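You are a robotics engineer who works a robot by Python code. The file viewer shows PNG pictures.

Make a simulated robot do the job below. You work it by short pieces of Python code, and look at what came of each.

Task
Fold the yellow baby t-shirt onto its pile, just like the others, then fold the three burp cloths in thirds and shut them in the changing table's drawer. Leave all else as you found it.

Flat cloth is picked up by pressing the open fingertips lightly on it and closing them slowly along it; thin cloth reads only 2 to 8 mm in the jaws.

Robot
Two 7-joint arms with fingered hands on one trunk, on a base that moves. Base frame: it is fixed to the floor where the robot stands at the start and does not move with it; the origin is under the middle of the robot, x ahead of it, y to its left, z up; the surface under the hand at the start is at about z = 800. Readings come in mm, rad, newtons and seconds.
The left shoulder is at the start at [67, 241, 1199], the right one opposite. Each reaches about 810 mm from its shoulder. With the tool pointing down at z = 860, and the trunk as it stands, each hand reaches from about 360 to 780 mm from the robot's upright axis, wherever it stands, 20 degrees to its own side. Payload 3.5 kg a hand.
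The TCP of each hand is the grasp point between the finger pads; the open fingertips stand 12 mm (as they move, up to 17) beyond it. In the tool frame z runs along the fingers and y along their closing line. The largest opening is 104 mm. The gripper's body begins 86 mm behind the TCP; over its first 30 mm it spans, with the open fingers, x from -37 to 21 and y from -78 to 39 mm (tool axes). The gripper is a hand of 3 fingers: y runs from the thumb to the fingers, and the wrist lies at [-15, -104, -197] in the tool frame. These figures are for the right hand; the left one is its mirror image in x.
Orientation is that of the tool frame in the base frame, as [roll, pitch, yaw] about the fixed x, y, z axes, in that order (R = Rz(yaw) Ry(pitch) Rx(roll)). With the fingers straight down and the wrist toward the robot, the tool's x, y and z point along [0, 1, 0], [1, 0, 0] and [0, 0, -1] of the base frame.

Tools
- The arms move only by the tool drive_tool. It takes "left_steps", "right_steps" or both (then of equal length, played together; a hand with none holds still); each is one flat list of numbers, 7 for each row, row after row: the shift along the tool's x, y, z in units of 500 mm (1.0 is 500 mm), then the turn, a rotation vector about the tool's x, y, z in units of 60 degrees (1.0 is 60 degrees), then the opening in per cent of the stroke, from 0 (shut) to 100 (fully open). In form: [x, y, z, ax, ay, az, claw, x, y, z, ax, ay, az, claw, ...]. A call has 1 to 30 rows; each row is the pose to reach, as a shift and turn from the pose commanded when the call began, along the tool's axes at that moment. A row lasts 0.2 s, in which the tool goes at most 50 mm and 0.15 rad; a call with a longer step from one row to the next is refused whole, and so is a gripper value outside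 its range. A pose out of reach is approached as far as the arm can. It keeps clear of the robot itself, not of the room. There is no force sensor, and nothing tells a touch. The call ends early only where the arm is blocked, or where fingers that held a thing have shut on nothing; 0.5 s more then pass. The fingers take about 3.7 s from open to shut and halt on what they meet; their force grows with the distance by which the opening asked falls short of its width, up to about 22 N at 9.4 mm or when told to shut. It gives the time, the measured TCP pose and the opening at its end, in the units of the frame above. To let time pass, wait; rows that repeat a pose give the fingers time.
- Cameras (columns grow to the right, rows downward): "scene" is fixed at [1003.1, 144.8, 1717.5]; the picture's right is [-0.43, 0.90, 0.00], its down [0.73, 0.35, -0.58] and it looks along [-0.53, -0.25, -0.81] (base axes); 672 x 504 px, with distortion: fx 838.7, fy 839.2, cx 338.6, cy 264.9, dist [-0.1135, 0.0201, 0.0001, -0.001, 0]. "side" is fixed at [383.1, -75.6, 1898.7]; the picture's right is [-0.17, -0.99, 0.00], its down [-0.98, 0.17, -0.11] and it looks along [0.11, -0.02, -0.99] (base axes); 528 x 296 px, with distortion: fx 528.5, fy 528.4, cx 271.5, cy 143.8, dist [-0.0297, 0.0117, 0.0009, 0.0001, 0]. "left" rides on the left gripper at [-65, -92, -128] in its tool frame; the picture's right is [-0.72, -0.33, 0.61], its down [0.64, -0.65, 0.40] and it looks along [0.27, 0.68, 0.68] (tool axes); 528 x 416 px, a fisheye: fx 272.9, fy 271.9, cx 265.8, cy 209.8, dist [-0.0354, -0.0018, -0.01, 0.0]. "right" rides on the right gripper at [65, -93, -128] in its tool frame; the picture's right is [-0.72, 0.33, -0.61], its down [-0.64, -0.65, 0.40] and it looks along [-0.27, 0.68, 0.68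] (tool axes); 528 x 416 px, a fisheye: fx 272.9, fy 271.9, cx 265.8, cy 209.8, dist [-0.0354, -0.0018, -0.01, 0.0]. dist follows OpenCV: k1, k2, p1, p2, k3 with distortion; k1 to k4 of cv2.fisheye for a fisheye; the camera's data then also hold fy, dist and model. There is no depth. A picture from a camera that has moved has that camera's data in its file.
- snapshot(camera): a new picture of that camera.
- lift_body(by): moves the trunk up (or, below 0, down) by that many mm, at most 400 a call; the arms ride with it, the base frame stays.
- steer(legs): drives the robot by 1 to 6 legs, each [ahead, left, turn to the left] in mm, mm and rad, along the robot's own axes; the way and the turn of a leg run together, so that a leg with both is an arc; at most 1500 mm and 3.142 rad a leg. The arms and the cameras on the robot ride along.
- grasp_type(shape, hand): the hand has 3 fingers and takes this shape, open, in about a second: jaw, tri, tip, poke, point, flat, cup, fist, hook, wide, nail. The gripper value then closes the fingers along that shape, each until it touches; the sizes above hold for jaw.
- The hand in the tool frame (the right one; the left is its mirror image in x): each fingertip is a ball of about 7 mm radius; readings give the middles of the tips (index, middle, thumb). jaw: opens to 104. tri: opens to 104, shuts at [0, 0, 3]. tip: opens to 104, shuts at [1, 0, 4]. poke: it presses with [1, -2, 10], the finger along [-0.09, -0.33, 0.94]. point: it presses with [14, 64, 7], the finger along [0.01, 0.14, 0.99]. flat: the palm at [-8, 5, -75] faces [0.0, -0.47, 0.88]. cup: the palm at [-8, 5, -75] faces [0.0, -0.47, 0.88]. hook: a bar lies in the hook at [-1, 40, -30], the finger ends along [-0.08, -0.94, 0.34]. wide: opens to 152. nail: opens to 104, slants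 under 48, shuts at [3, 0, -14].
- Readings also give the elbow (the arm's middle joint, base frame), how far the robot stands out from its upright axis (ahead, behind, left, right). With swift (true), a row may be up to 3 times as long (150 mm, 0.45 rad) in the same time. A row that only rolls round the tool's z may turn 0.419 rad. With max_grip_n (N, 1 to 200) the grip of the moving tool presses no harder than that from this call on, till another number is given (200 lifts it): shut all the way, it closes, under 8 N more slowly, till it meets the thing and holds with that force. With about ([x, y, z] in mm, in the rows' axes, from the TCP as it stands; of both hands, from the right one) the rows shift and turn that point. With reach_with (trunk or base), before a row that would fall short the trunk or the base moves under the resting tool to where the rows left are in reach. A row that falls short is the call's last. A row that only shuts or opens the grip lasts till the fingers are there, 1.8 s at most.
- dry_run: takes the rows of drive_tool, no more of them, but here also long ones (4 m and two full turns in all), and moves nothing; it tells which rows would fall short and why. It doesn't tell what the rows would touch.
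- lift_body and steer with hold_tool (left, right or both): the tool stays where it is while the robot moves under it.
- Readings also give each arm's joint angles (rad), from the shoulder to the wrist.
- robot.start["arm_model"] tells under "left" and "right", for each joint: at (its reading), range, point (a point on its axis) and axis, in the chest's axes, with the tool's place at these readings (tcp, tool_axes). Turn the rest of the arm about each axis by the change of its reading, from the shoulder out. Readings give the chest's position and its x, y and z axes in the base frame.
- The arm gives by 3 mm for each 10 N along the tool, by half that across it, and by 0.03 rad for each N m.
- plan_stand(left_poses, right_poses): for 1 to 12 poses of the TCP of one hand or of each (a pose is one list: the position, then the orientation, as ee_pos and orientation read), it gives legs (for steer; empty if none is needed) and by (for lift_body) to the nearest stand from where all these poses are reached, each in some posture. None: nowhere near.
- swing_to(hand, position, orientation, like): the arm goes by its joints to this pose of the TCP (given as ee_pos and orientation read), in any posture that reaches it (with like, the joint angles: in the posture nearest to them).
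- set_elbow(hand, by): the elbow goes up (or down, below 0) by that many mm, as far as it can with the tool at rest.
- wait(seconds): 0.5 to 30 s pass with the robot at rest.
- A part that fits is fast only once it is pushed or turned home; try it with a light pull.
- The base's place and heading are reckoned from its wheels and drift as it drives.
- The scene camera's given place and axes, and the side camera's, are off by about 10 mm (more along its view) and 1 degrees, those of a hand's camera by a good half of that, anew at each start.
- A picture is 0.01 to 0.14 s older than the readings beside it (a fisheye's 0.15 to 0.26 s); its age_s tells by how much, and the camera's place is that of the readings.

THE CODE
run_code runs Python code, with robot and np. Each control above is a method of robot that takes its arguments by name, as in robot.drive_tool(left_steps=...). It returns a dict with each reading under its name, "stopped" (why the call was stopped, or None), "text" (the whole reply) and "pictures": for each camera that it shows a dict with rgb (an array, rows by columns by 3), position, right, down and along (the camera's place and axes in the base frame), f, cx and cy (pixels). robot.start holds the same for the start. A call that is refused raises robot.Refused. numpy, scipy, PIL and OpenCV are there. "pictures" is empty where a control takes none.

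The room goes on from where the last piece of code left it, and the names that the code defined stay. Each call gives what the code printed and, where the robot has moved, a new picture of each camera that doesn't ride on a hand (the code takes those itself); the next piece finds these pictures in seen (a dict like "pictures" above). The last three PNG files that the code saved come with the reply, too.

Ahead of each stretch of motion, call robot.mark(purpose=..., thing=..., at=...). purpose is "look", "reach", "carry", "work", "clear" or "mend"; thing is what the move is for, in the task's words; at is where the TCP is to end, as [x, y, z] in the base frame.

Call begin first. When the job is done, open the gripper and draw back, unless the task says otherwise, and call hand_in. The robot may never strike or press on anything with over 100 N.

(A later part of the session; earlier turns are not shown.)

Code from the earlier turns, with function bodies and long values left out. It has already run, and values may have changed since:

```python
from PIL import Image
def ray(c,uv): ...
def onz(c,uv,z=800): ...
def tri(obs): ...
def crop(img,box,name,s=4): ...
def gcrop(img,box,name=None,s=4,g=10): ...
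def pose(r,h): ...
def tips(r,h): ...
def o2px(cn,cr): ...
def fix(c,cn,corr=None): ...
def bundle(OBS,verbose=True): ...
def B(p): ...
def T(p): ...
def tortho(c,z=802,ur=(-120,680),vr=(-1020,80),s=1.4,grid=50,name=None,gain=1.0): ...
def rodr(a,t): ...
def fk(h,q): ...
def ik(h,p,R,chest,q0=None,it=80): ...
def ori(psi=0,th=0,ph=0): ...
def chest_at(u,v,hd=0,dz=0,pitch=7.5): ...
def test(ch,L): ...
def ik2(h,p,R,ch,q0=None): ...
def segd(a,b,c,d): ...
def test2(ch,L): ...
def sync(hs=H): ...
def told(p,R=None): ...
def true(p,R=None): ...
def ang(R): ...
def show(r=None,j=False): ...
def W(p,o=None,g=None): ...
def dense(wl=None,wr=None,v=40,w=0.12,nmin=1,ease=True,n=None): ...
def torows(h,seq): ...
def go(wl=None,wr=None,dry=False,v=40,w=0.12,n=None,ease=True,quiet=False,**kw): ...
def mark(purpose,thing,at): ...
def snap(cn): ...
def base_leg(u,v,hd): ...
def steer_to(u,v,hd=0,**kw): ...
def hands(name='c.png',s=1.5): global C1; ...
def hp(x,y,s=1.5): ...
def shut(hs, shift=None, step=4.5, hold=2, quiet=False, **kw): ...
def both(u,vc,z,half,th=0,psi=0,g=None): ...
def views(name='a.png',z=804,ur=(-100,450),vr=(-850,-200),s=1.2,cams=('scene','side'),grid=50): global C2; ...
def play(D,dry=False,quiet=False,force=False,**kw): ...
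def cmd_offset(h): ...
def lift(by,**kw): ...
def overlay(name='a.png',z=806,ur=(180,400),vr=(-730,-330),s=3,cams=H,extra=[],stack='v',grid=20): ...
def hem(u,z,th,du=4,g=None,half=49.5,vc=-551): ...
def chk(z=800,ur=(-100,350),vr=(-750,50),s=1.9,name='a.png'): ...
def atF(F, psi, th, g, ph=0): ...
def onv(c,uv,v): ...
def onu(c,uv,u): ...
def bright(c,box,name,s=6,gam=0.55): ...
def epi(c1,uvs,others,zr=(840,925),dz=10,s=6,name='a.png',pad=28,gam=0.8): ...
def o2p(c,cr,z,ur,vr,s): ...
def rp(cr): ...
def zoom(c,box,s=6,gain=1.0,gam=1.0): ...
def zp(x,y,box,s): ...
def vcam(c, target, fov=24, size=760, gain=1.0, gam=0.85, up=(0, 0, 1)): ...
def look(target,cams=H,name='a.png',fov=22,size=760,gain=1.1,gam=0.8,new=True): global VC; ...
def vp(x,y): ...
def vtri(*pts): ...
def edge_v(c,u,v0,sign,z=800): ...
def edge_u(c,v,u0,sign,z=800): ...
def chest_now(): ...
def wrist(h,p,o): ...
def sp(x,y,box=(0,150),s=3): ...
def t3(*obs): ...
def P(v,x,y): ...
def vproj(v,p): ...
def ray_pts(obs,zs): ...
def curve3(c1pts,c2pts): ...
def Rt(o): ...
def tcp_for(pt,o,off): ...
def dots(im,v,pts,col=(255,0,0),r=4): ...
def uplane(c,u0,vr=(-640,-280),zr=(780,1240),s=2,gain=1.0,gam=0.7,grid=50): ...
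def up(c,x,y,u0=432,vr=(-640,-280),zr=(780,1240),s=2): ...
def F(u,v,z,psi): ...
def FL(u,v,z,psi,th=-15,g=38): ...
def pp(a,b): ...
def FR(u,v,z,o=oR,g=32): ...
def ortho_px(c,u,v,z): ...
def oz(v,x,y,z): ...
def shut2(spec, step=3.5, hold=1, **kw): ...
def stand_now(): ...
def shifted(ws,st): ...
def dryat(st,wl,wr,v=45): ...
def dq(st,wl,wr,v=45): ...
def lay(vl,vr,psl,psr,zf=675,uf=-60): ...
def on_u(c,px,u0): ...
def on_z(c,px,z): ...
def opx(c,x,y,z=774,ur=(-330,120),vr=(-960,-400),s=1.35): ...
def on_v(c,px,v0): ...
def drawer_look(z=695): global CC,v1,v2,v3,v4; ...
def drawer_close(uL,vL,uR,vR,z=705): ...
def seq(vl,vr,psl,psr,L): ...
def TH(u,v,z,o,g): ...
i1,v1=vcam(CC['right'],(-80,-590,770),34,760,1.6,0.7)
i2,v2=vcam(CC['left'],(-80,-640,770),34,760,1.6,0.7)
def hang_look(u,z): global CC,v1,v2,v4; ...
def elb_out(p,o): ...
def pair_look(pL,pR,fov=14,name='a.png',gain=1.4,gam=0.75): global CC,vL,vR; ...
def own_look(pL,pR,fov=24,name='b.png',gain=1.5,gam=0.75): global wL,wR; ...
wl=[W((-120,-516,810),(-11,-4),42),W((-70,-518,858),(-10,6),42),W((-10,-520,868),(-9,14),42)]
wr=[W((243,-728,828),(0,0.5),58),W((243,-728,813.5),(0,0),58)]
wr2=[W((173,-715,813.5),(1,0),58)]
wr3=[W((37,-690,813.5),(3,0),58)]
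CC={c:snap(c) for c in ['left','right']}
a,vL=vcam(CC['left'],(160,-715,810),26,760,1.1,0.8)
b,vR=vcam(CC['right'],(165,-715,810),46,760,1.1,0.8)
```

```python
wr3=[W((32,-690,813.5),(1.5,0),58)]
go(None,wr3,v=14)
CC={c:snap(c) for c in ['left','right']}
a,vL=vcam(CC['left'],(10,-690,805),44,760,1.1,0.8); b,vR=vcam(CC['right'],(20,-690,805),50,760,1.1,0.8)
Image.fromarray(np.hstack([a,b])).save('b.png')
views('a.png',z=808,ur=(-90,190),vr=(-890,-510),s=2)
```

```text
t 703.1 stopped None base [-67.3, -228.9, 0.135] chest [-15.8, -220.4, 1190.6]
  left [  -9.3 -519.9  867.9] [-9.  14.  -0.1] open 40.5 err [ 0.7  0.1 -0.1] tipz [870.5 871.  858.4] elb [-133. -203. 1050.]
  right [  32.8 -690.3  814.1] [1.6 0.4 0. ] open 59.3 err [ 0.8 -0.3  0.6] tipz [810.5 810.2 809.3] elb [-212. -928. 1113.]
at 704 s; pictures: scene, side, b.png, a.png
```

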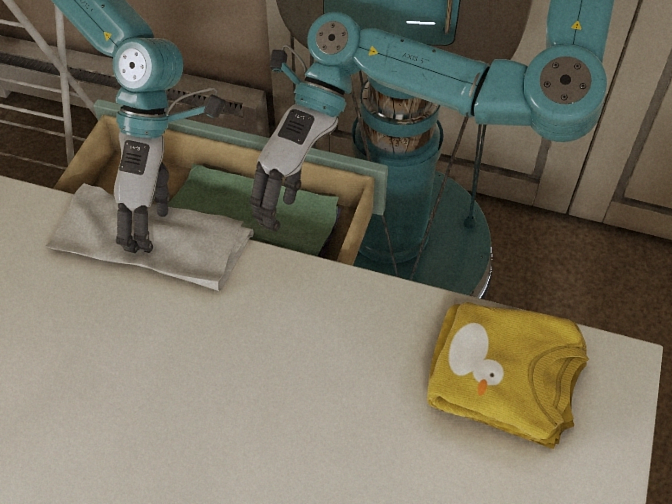

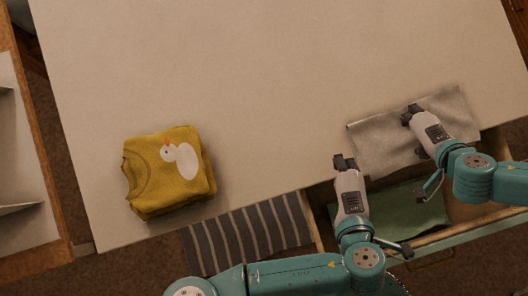

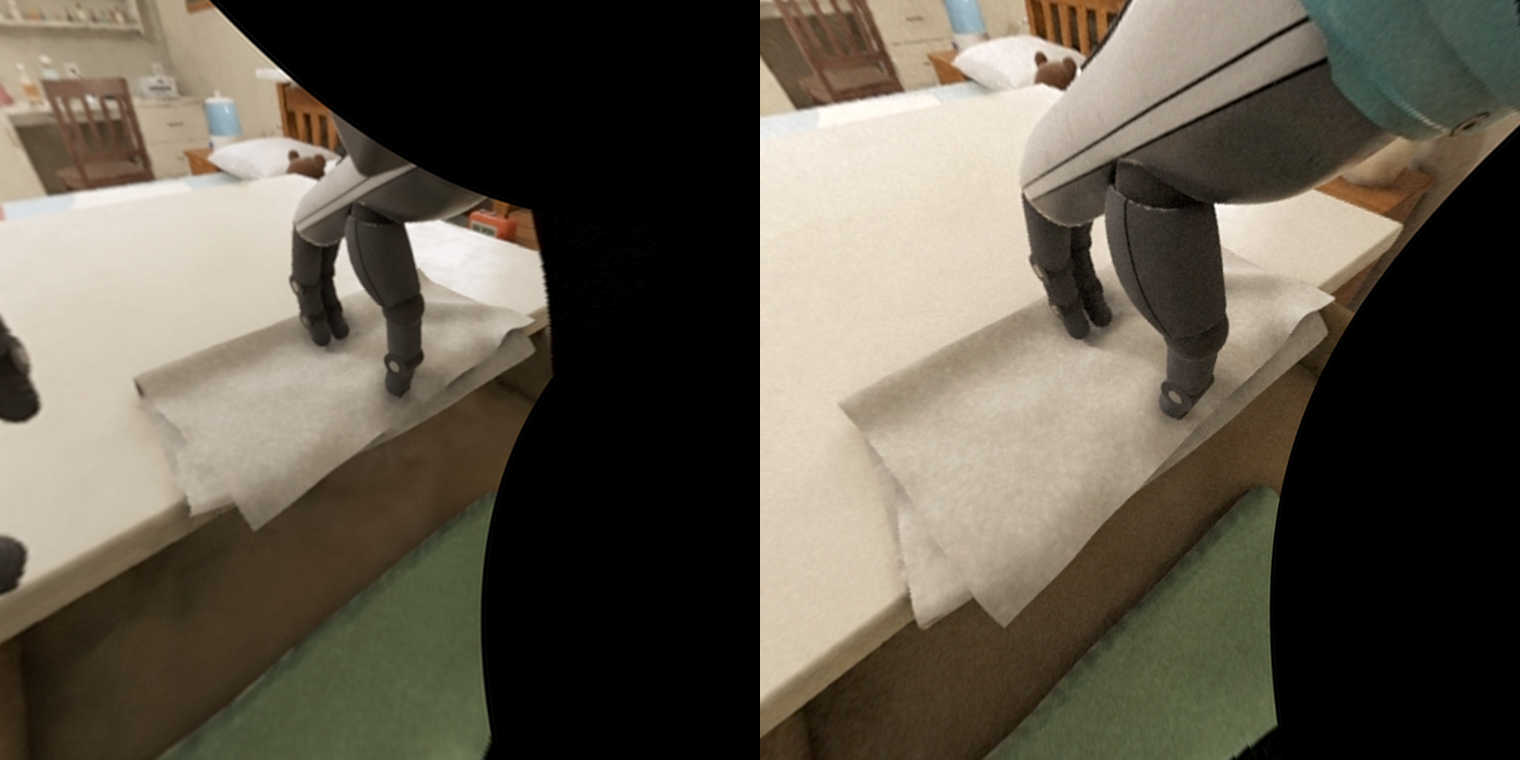

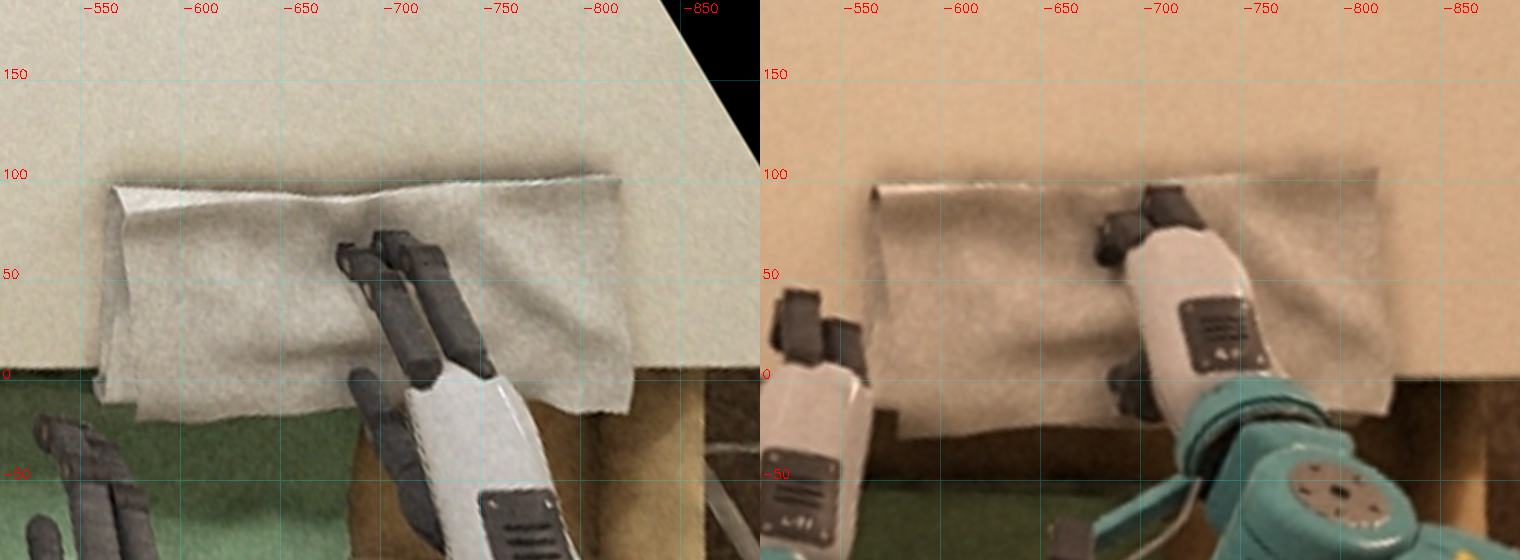

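```python
print('flap L',t3(P(vL,255,530),P(vR,1005-760,627)))
print('fold L',t3(P(vL,190,517),P(vR,922-760,628)))
print('flap R',t3(P(vL,535,320),P(vR,1335-760,298)))
print('fold R',t3(P(vL,535,348),P(vR,1328-760,335)))
print('far L',t3(P(vL,135,380),P(vR,838-760,404)))
for th in (35,45,55):
    print(th, elb_out((-20,-778,810),(0,th)), elb_out((3,-778,815),(0,th)))
```

```text
flap L (array([ -28.9, -582.4,  793.2]), [[0.5, -0.1], [-0.1, -0.8]])
fold L (array([ -11.7, -561.8,  803.2]), [[1.7, 0.1], [-0.0, -2.4]])
flap R (array([ -12.8, -827.6,  808.9]), [[0.0, 0.1], [0.1, 0.1]])
fold R (array([ -24.7, -814.7,  793.6]), [[-0.2, 0.8], [1.1, 0.6]])
far L (array([  92.7, -566.9,  817.1]), [[-0.6, -0.2], [-0.3, 0.9]])
35 [-333. -981. 1084.] [-323. -978. 1084.]
45 [-335. -973. 1064.] [-325. -970. 1064.]
55 [-335. -961. 1041.] [-324. -959. 1042.]
at 704 s; pictures: none, as the robot has not moved
```

```python
vl,vr=-603,-779
oL=(-8,48); oR=(3,48)
wl=[W((-14,-526,868),(-9,18),43),W((-27,-580,852),(-8,38),46),TH(-58,vl,808,oL,47),TH(-50,vl,779,oL,47),TH(-13,vl,779,oL,47)]
wr=[W((29,-694,838),(2,4),56),W((-22,-758,850),(3,34),50),TH(-56,vr,808,oR,47),TH(-48,vr,781,oR,47),TH(-13,vr,781,oR,47)]
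wl2=[TH(-11,vl,799,oL,38),TH(-6,vl,810,(-8,45),26)]
wr2=[TH(-11,vr,799,oR,38),TH(-6,vr,810,(3,45),26)]
print([elb_out(w[0],w[1]) for w in wr+wr2]); print([np.round(w[0]) for w in wl+wl2])
print(dq(stand_now(),wl+wl2,wr+wr2))
```

```text
[array([-233., -941., 1101.]), array([-336., -988., 1105.]), array([-348., -983., 1081.]), array([-341., -973., 1062.]), array([-325., -967., 1057.]), array([-327., -972., 1066.]), array([-328., -976., 1076.])]
[array([ -14., -526.,  868.]), array([ -27., -580.,  852.]), array([ -39., -606.,  833.]), array([ -31., -606.,  804.]), array([   6., -606.,  804.]), array([   5., -605.,  821.]), array([   7., -605.,  826.])]
OK
at 704 s; pictures: scene, side
```

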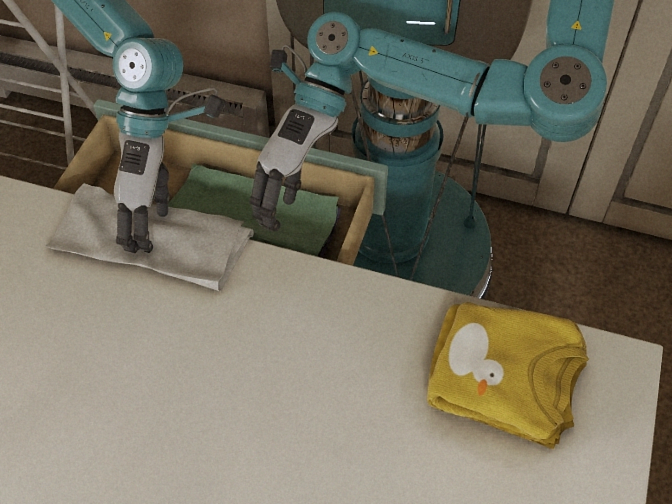

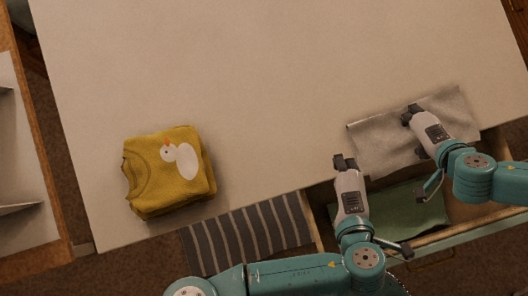

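```python
mark('reach','grey burp cloth',wr[-1][0])
go(wl[:4],wr[:4],v=[12,25,20,14])
pair_look((-15,-610,800),(-15,-779,800),gain=1.15,fov=20); own_look((-15,-610,800),(-15,-775,800),gain=1.2,fov=26)
```

```text
t 706.5 stopped None base [-67.3, -228.9, 0.135] chest [-16.0, -220.5, 1191.3]
  left [ -30.6 -605.4  803.5] [-7.8 47.8 -0.1] open 46.0 err [ 0.5  0.2 -0.5] tipz [823.5 823.9 778.2] elb [-231. -297.  950.]
  right [ -28.3 -778.3  806. ] [ 3.1 48.3 -0. ] open 47.8 err [ 0.7 -0.3 -0. ] tipz [826.7 826.9 780.3] elb [-322. -972. 1070.]
at 706 s; pictures: scene, side, a.png, b.png
```

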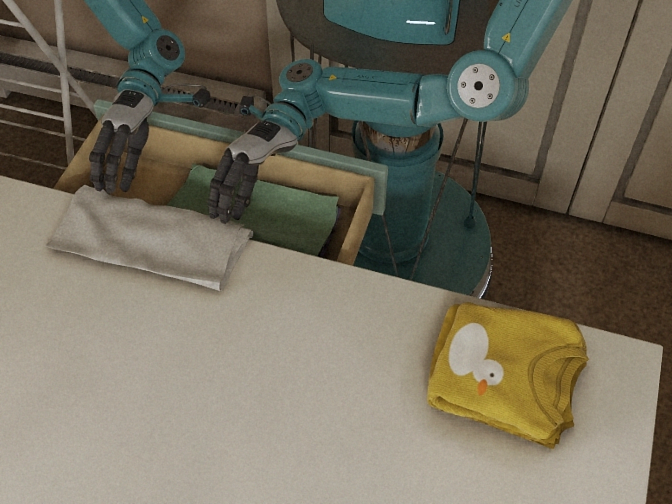

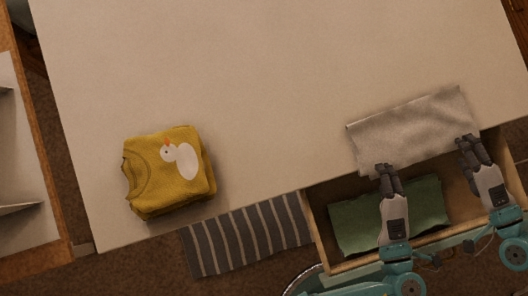

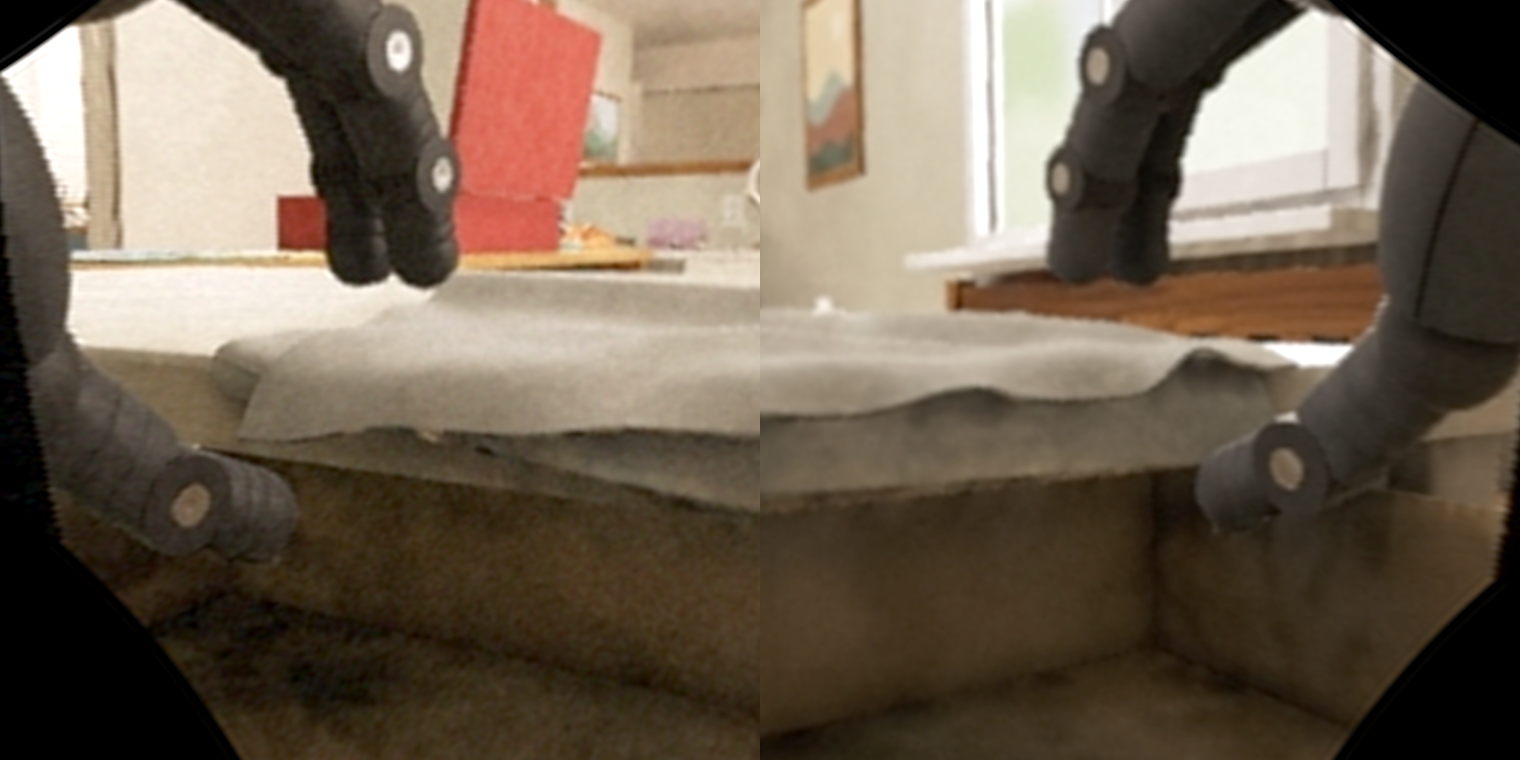

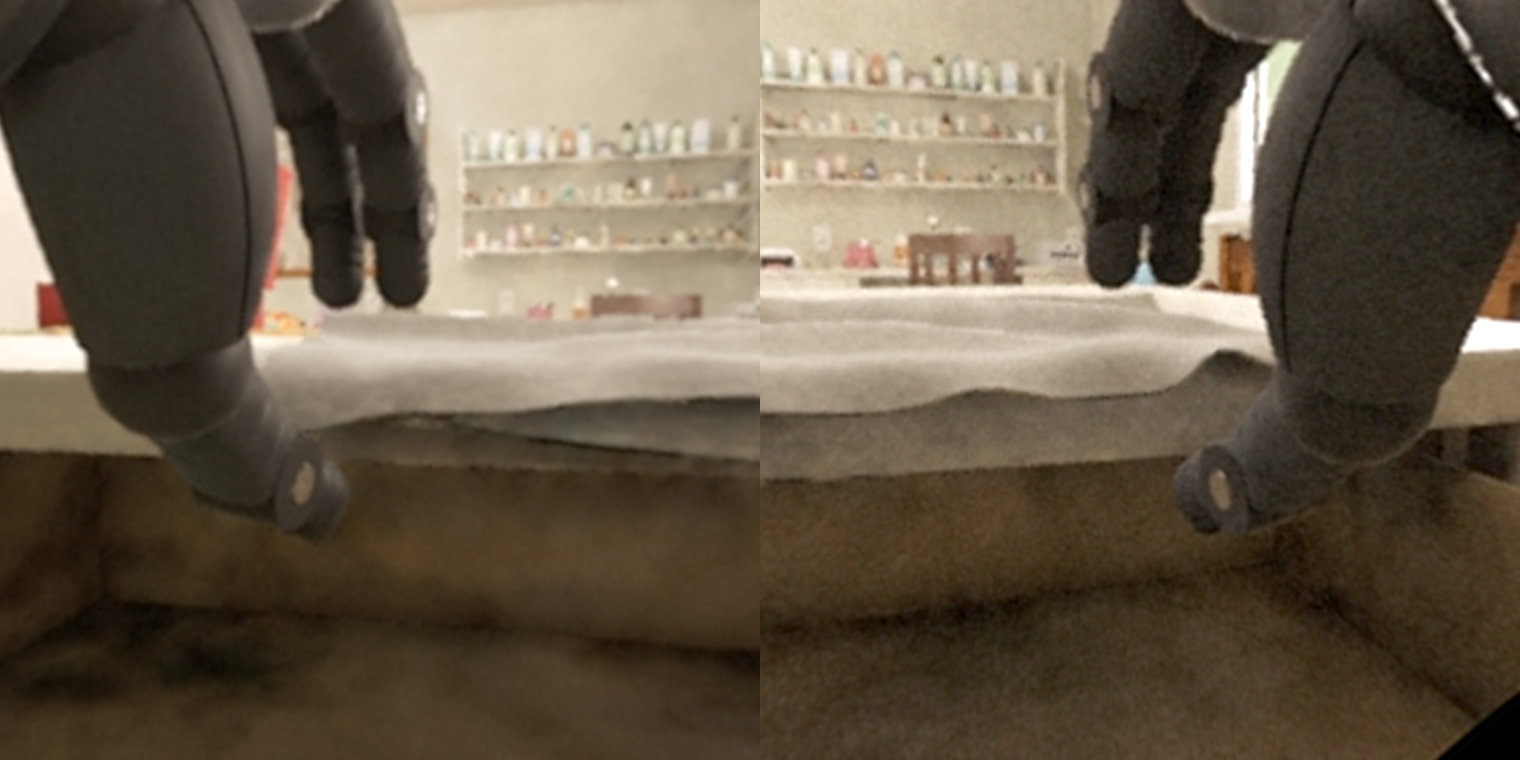

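```python
for u in (-15,-20,-25,-30):
    print(u,'R edge',np.round(on_u(*P(wR,1150-760,458),u),1), np.round(on_u(*P(vR,1150-760,468),u),1),'L flap',np.round(on_u(*P(wL,380,418),u),1),np.round(on_u(*P(vL,370,430),u),1))
print('R flap bump',t3(P(wR,1222-760,350),P(vR,1200-760,348)), 'bump2',t3(P(wR,985-760,390),P(vR,975-760,388)))
print('L junction',t3(P(wL,450,420),P(vL,470,440)))
```

```text
-15 R edge [ -15.  -777.5  780.8] [ -15.  -781.7  780.7] L flap [ -15.  -610.   790.9] [ -15.  -607.6  789.7]
-20 R edge [ -20.  -775.8  782.2] [ -20.  -778.   781.6] L flap [ -20.  -611.   791.5] [ -20.  -610.8  790.8]
-25 R edge [ -25.  -774.2  783.5] [ -25.  -774.3  782.6] L flap [ -25.  -612.1  792.2] [ -25.  -614.   791.9]
-30 R edge [ -30.  -772.5  784.9] [ -30.  -770.6  783.5] L flap [ -30.  -613.1  792.8] [ -30.  -617.3  793.1]
R flap bump (array([ -14.1, -796.3,  806.4]), [[0.1, -0.2], [0.1, 0.1]]) bump2 (array([ -17.7, -738.4,  800. ]), [[0.0, -0.1], [0.1, 0.1]])
L junction (array([  -7.5, -626.1,  789.1]), [[0.9, 0.6], [0.5, -1.0]])
at 706 s; pictures: none, as the robot has not moved
```

```python
wl=[TH(-43,vl,776,oL,52),TH(-13,vl,776,oL,52),TH(-10.5,vl,798,oL,40),TH(-7,vl,808.5,(-8,45),28)]
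wr=[TH(-43,vr,769,oR,58),TH(-13,vr,769,oR,58),TH(-10.5,vr,796,oR,42),TH(-7,vr,808.5,(3,45),28)]
print(dq(stand_now(),wl,wr))
mark('reach','grey burp cloth',wr[-1][0])
go(wl,wr,v=[5,9,4,2.5])
pair_look((-5,-610,812),(-5,-779,812),gain=1.15,fov=16); own_look((-5,-610,812),(-5,-775,812),gain=1.2,fov=22)
```

```text
OK
t 710.3 stopped None base [-67.3, -228.9, 0.135] chest [-15.8, -220.5, 1190.8]
  left [   7.2 -604.3  825.3] [-7.9 45.3  0.1] open 27.8 err [ 0.8  0.5 -0.4] tipz [837.1 837.8 810.5] elb [-237. -287.  943.]
  right [   6.9 -778.1  825.4] [ 3.4 45.1 -0.3] open 28.3 err [ 0.4  0.2 -0.3] tipz [836.  838.2 810.3] elb [-311. -975. 1086.]
at 710 s; pictures: scene, side, a.png, b.png
```

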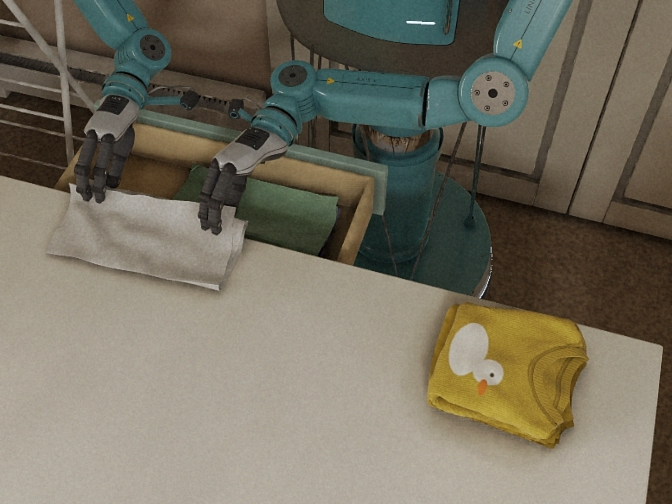

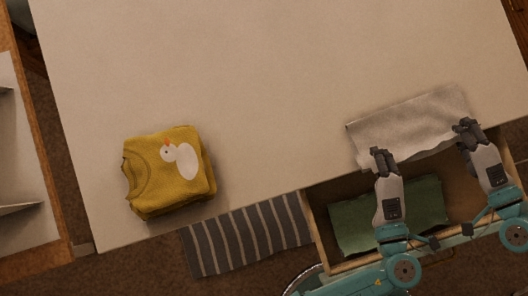

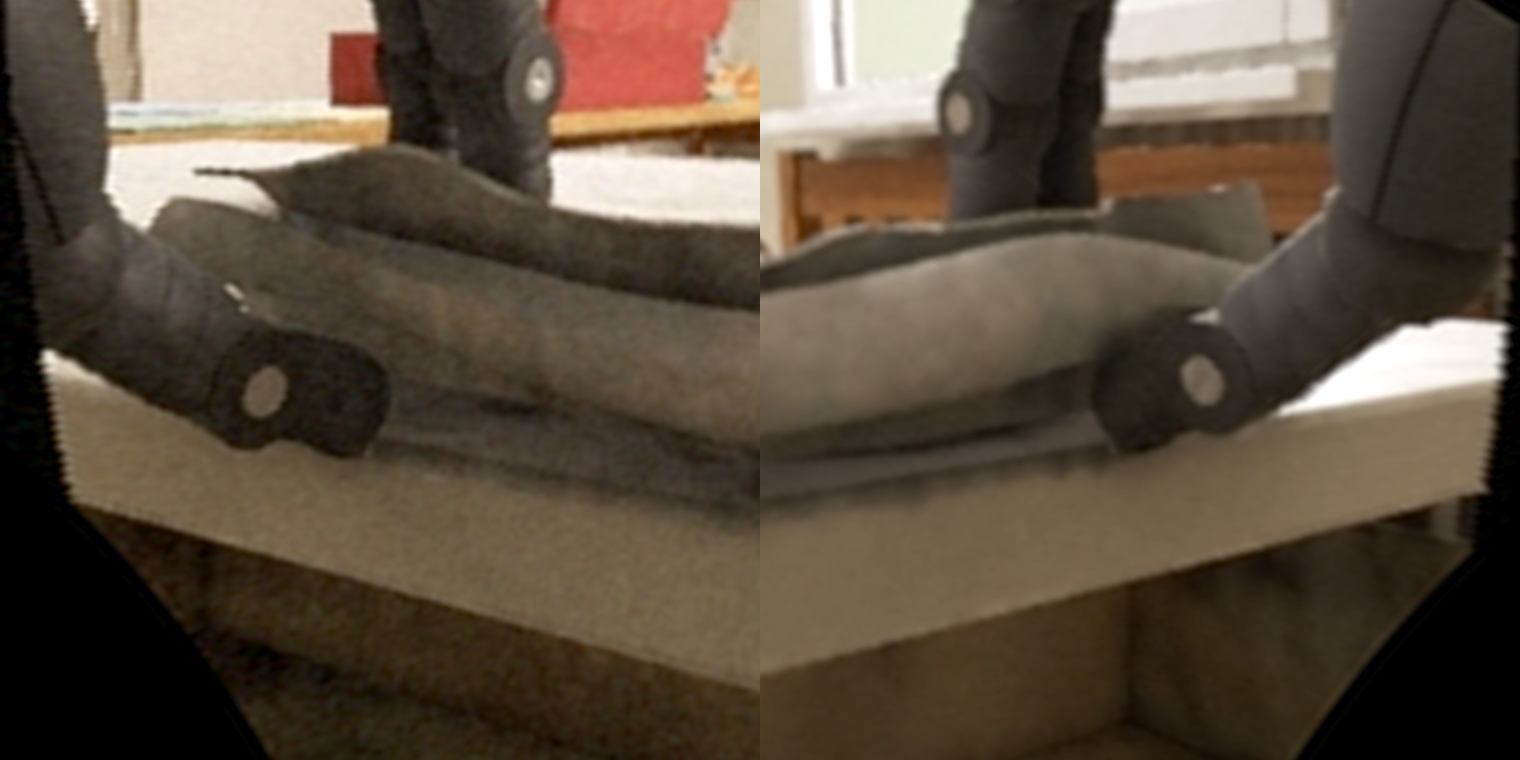

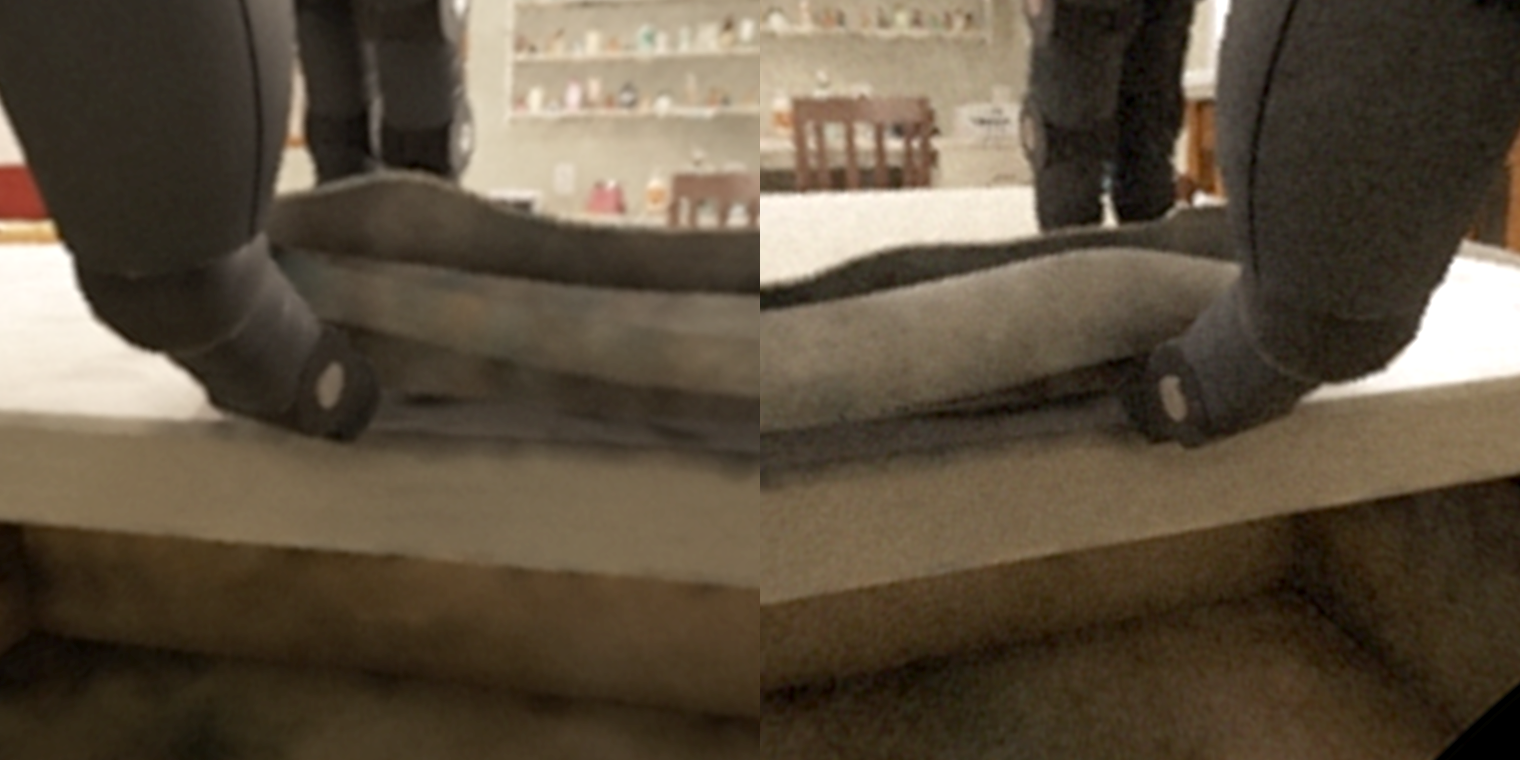

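```python
mark('reach','grey burp cloth',(13,-778,819))
shut(['left','right'],shift={'left':(5,0,-5.5),'right':(6,0,-5.5)},step=4,hold=1)
pair_look((8,-610,820),(8,-779,820),gain=1.3,fov=14); own_look((8,-610,820),(8,-775,820),gain=1.4,fov=20)
```

```text
t 712.0 stopped None base [-67.3, -228.9, 0.135] chest [-15.7, -220.4, 1190.9]
  left [  12.5 -605.   820.4] [-8.  45.3  0. ] open 0.0 err [ 1.1 -0.1  0.2] tipz [822.1 821.4 809.1] elb [-237. -290.  943.]
  right [  12.5 -778.3  820.1] [ 3.2 45.1 -0.2] open 0.0 err [ 0.   0.  -0.1] tipz [821.  821.8 808.3] elb [-308. -973. 1082.]
at 712 s; pictures: scene, side, a.png, b.png
```

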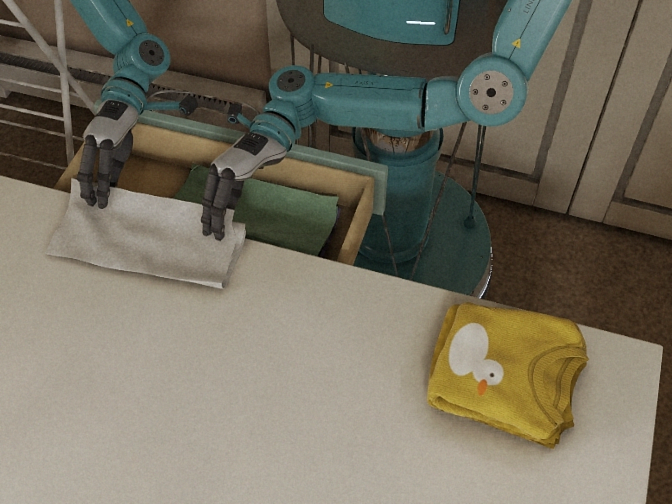

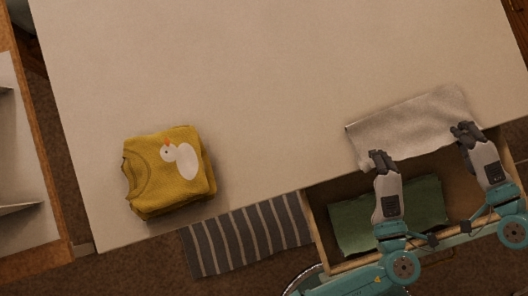

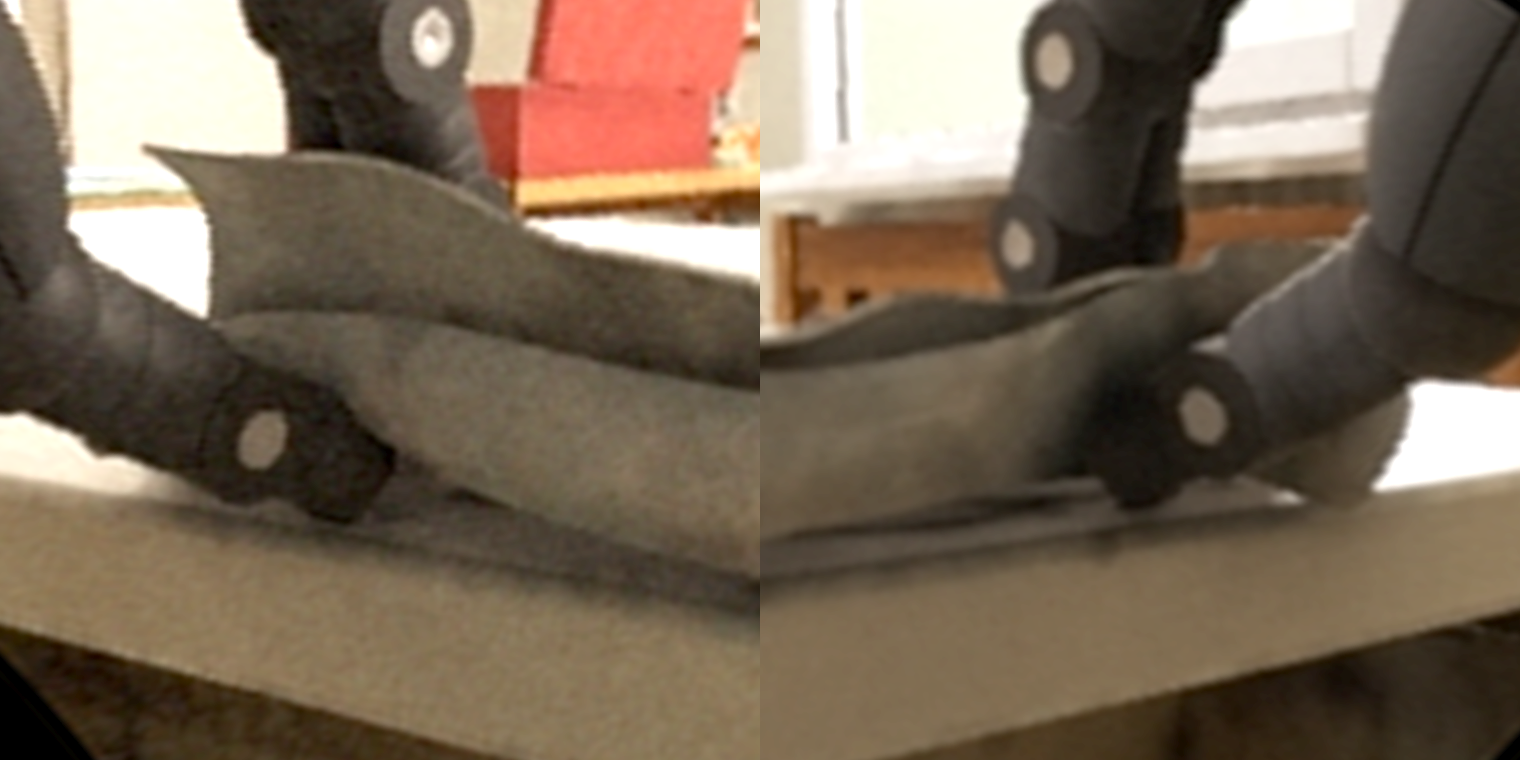

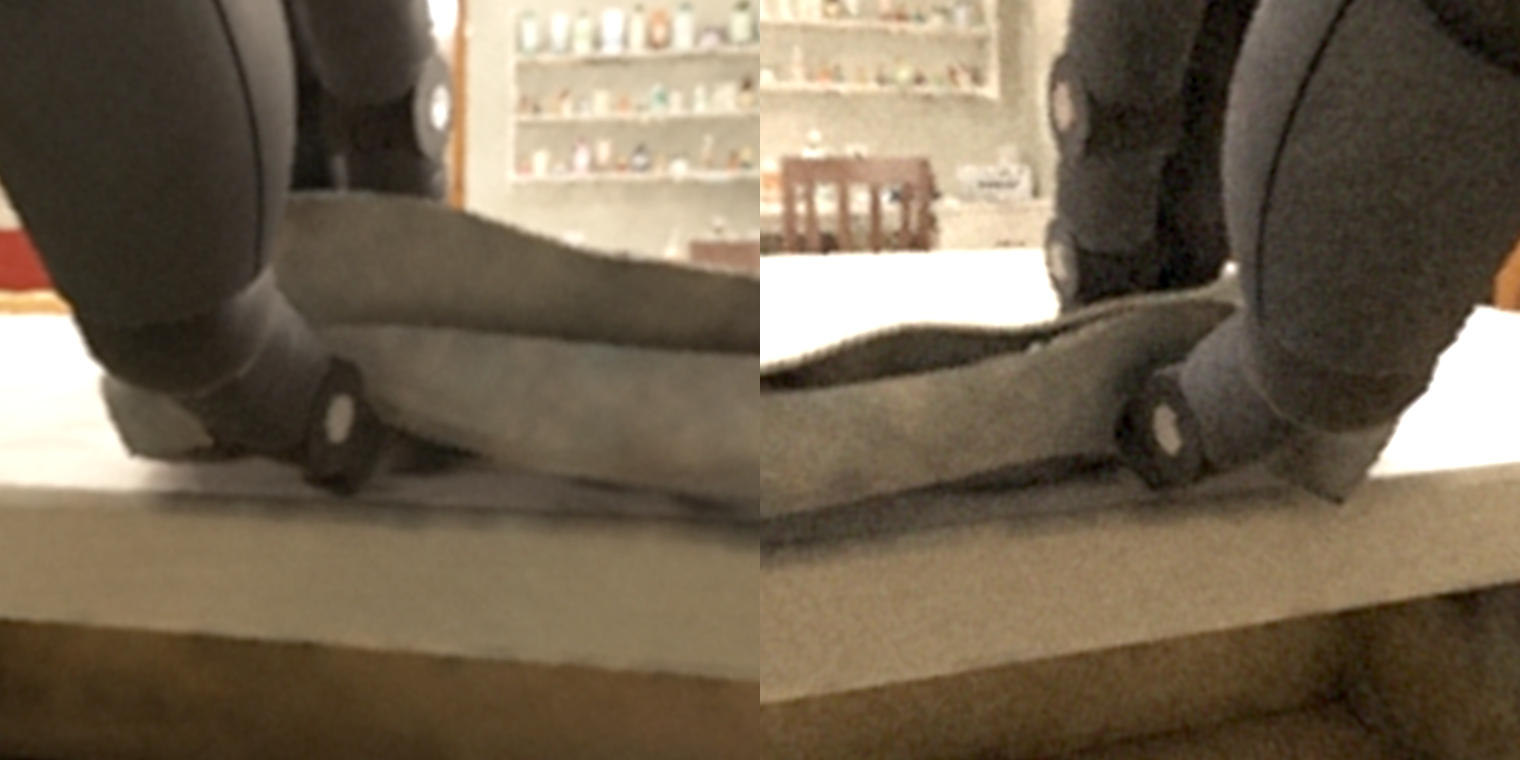

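```python
wl=[W((18,-602,858),(-8,36),0),W((18,-585,898),(-9,24),0),W((6,-556,924),(-9,16),0)]
wr=[W((19,-775.5,858),(3,36),0),W((19,-758.5,898),(3,24),0),W((7,-729.5,924),(2,16),0)]
print([elb_out(w[0],w[1]) for w in wr]); print(dq(stand_now(),wl,wr))
mark('carry','grey burp cloth',(-38,-697,840))
go(wl,wr,v=[12,16,16])
hang_look(10,870)
```

```text
[array([-325., -986., 1108.]), array([-315., -990., 1135.]), array([-291., -983., 1143.])]
OK
t 715.1 stopped None base [-67.3, -229.0, 0.135] chest [-15.8, -220.5, 1191.3]
  left [   6.6 -555.6  923.6] [-9.2 15.9  0.3] open 0.0 err [ 0.6  0.4 -0.4] tipz [920.2 919.8 917.7] elb [-151. -244. 1021.]
  right [   6.6 -729.2  923.8] [ 2.4 16.  -0.1] open 0.0 err [-0.4  0.3 -0.2] tipz [920.2 920.6 916.7] elb [-288. -983. 1150.]
at 715 s; pictures: scene, side, a.png, b.png
```

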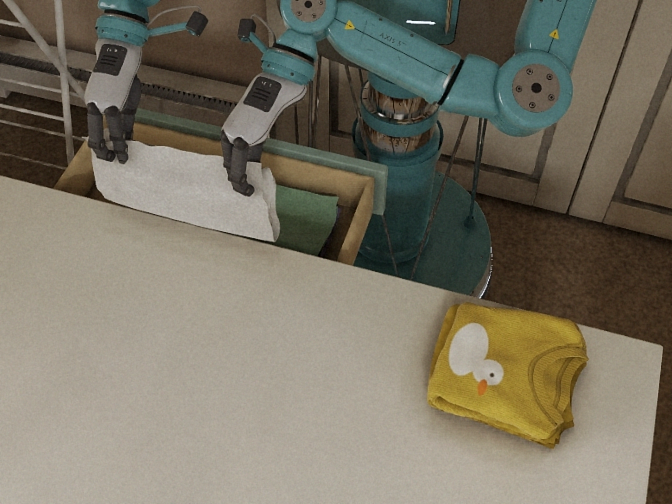

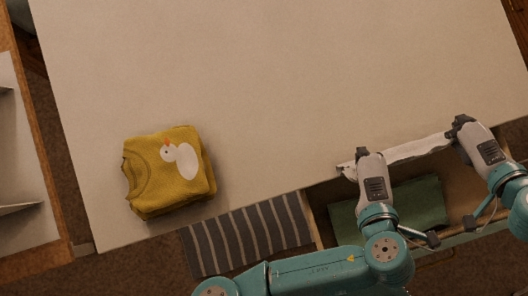

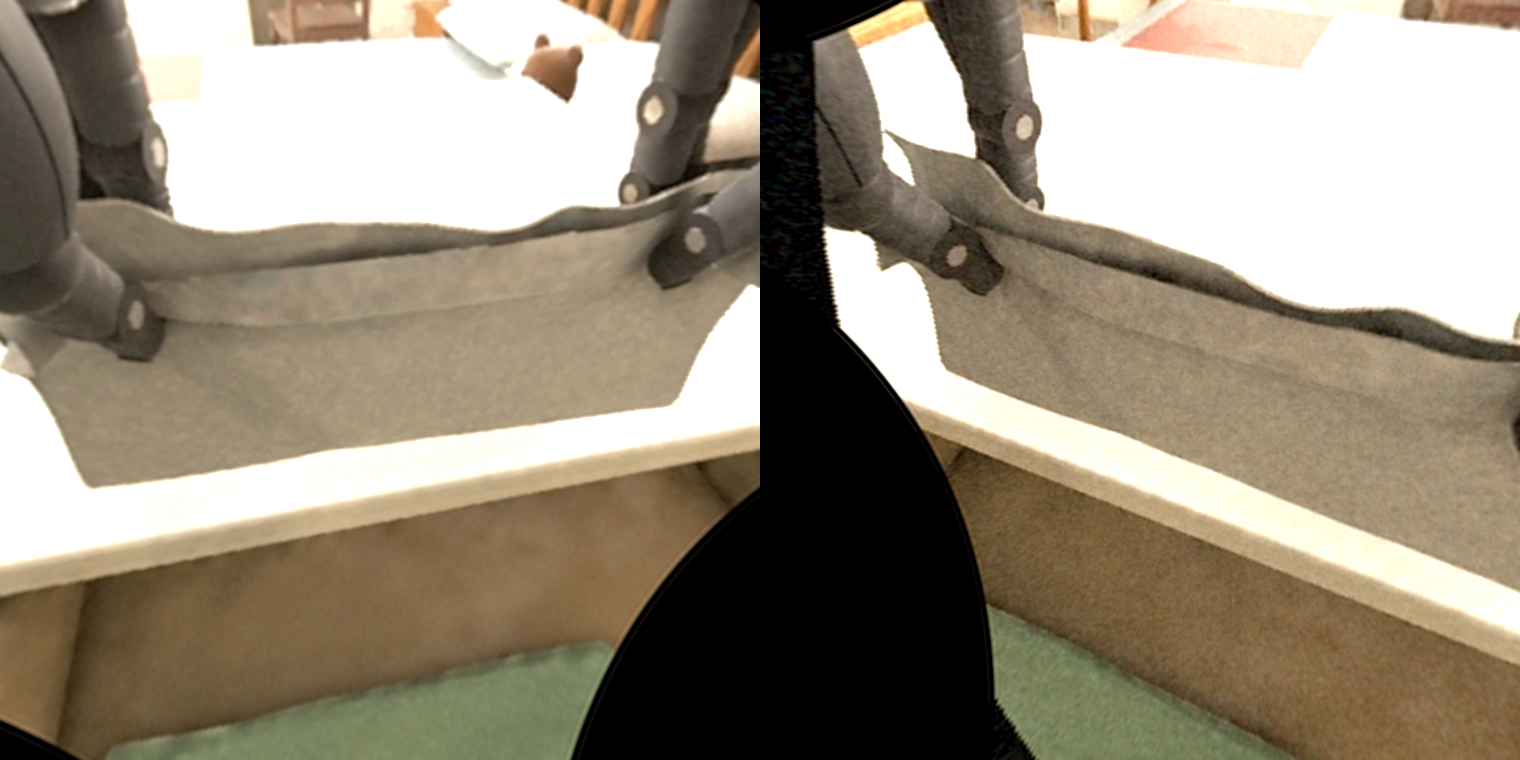

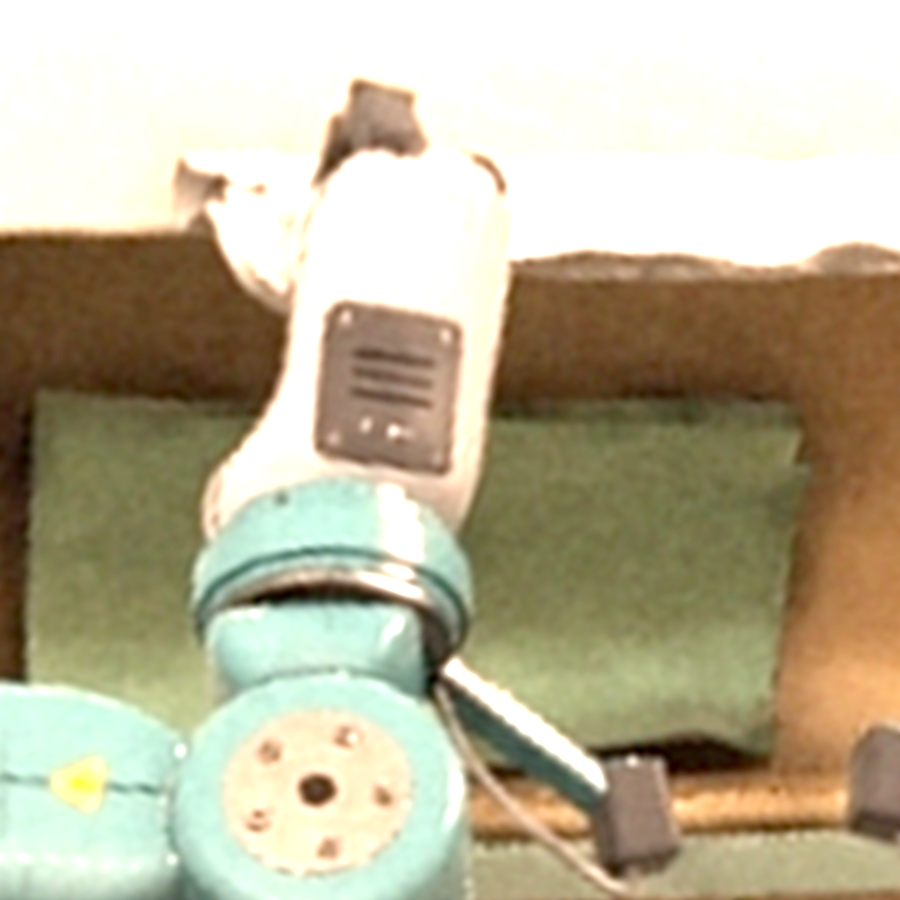

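```python
print('bottom L',t3(P(v2,92,487),P(v1,185,370)))
print('bottom R',[np.round(on_u(*P(v2,675,405),u),1) for u in (10,18,26)])
print('mid',t3(P(v2,350,450),P(v1,365,435)))
a,va=vcam(CC['left'],(-110,-620,715),36,760,1.5,0.7); b,vb=vcam(CC['right'],(-110,-610,715),36,760,1.6,0.7)
Image.fromarray(np.hstack([a,b])).save('b.png')
look((5,-540,900),cams=('scene',CC['left']),name='a.png',fov=18,gain=1.1,gam=0.9)
```

```text
bottom L (array([  -4. , -518.8,  850.9]), [[0.7, 0.5], [0.3, -0.8]])
bottom R [array([  10. , -782.4,  819.3]), array([  18. , -792.8,  808.1]), array([  26. , -803.2,  797. ])]
mid (array([ -12.1, -613.2,  860.2]), [[-1.6, -1.0], [-0.9, 1.7]])
at 716 s; pictures: b.png, a.png
```

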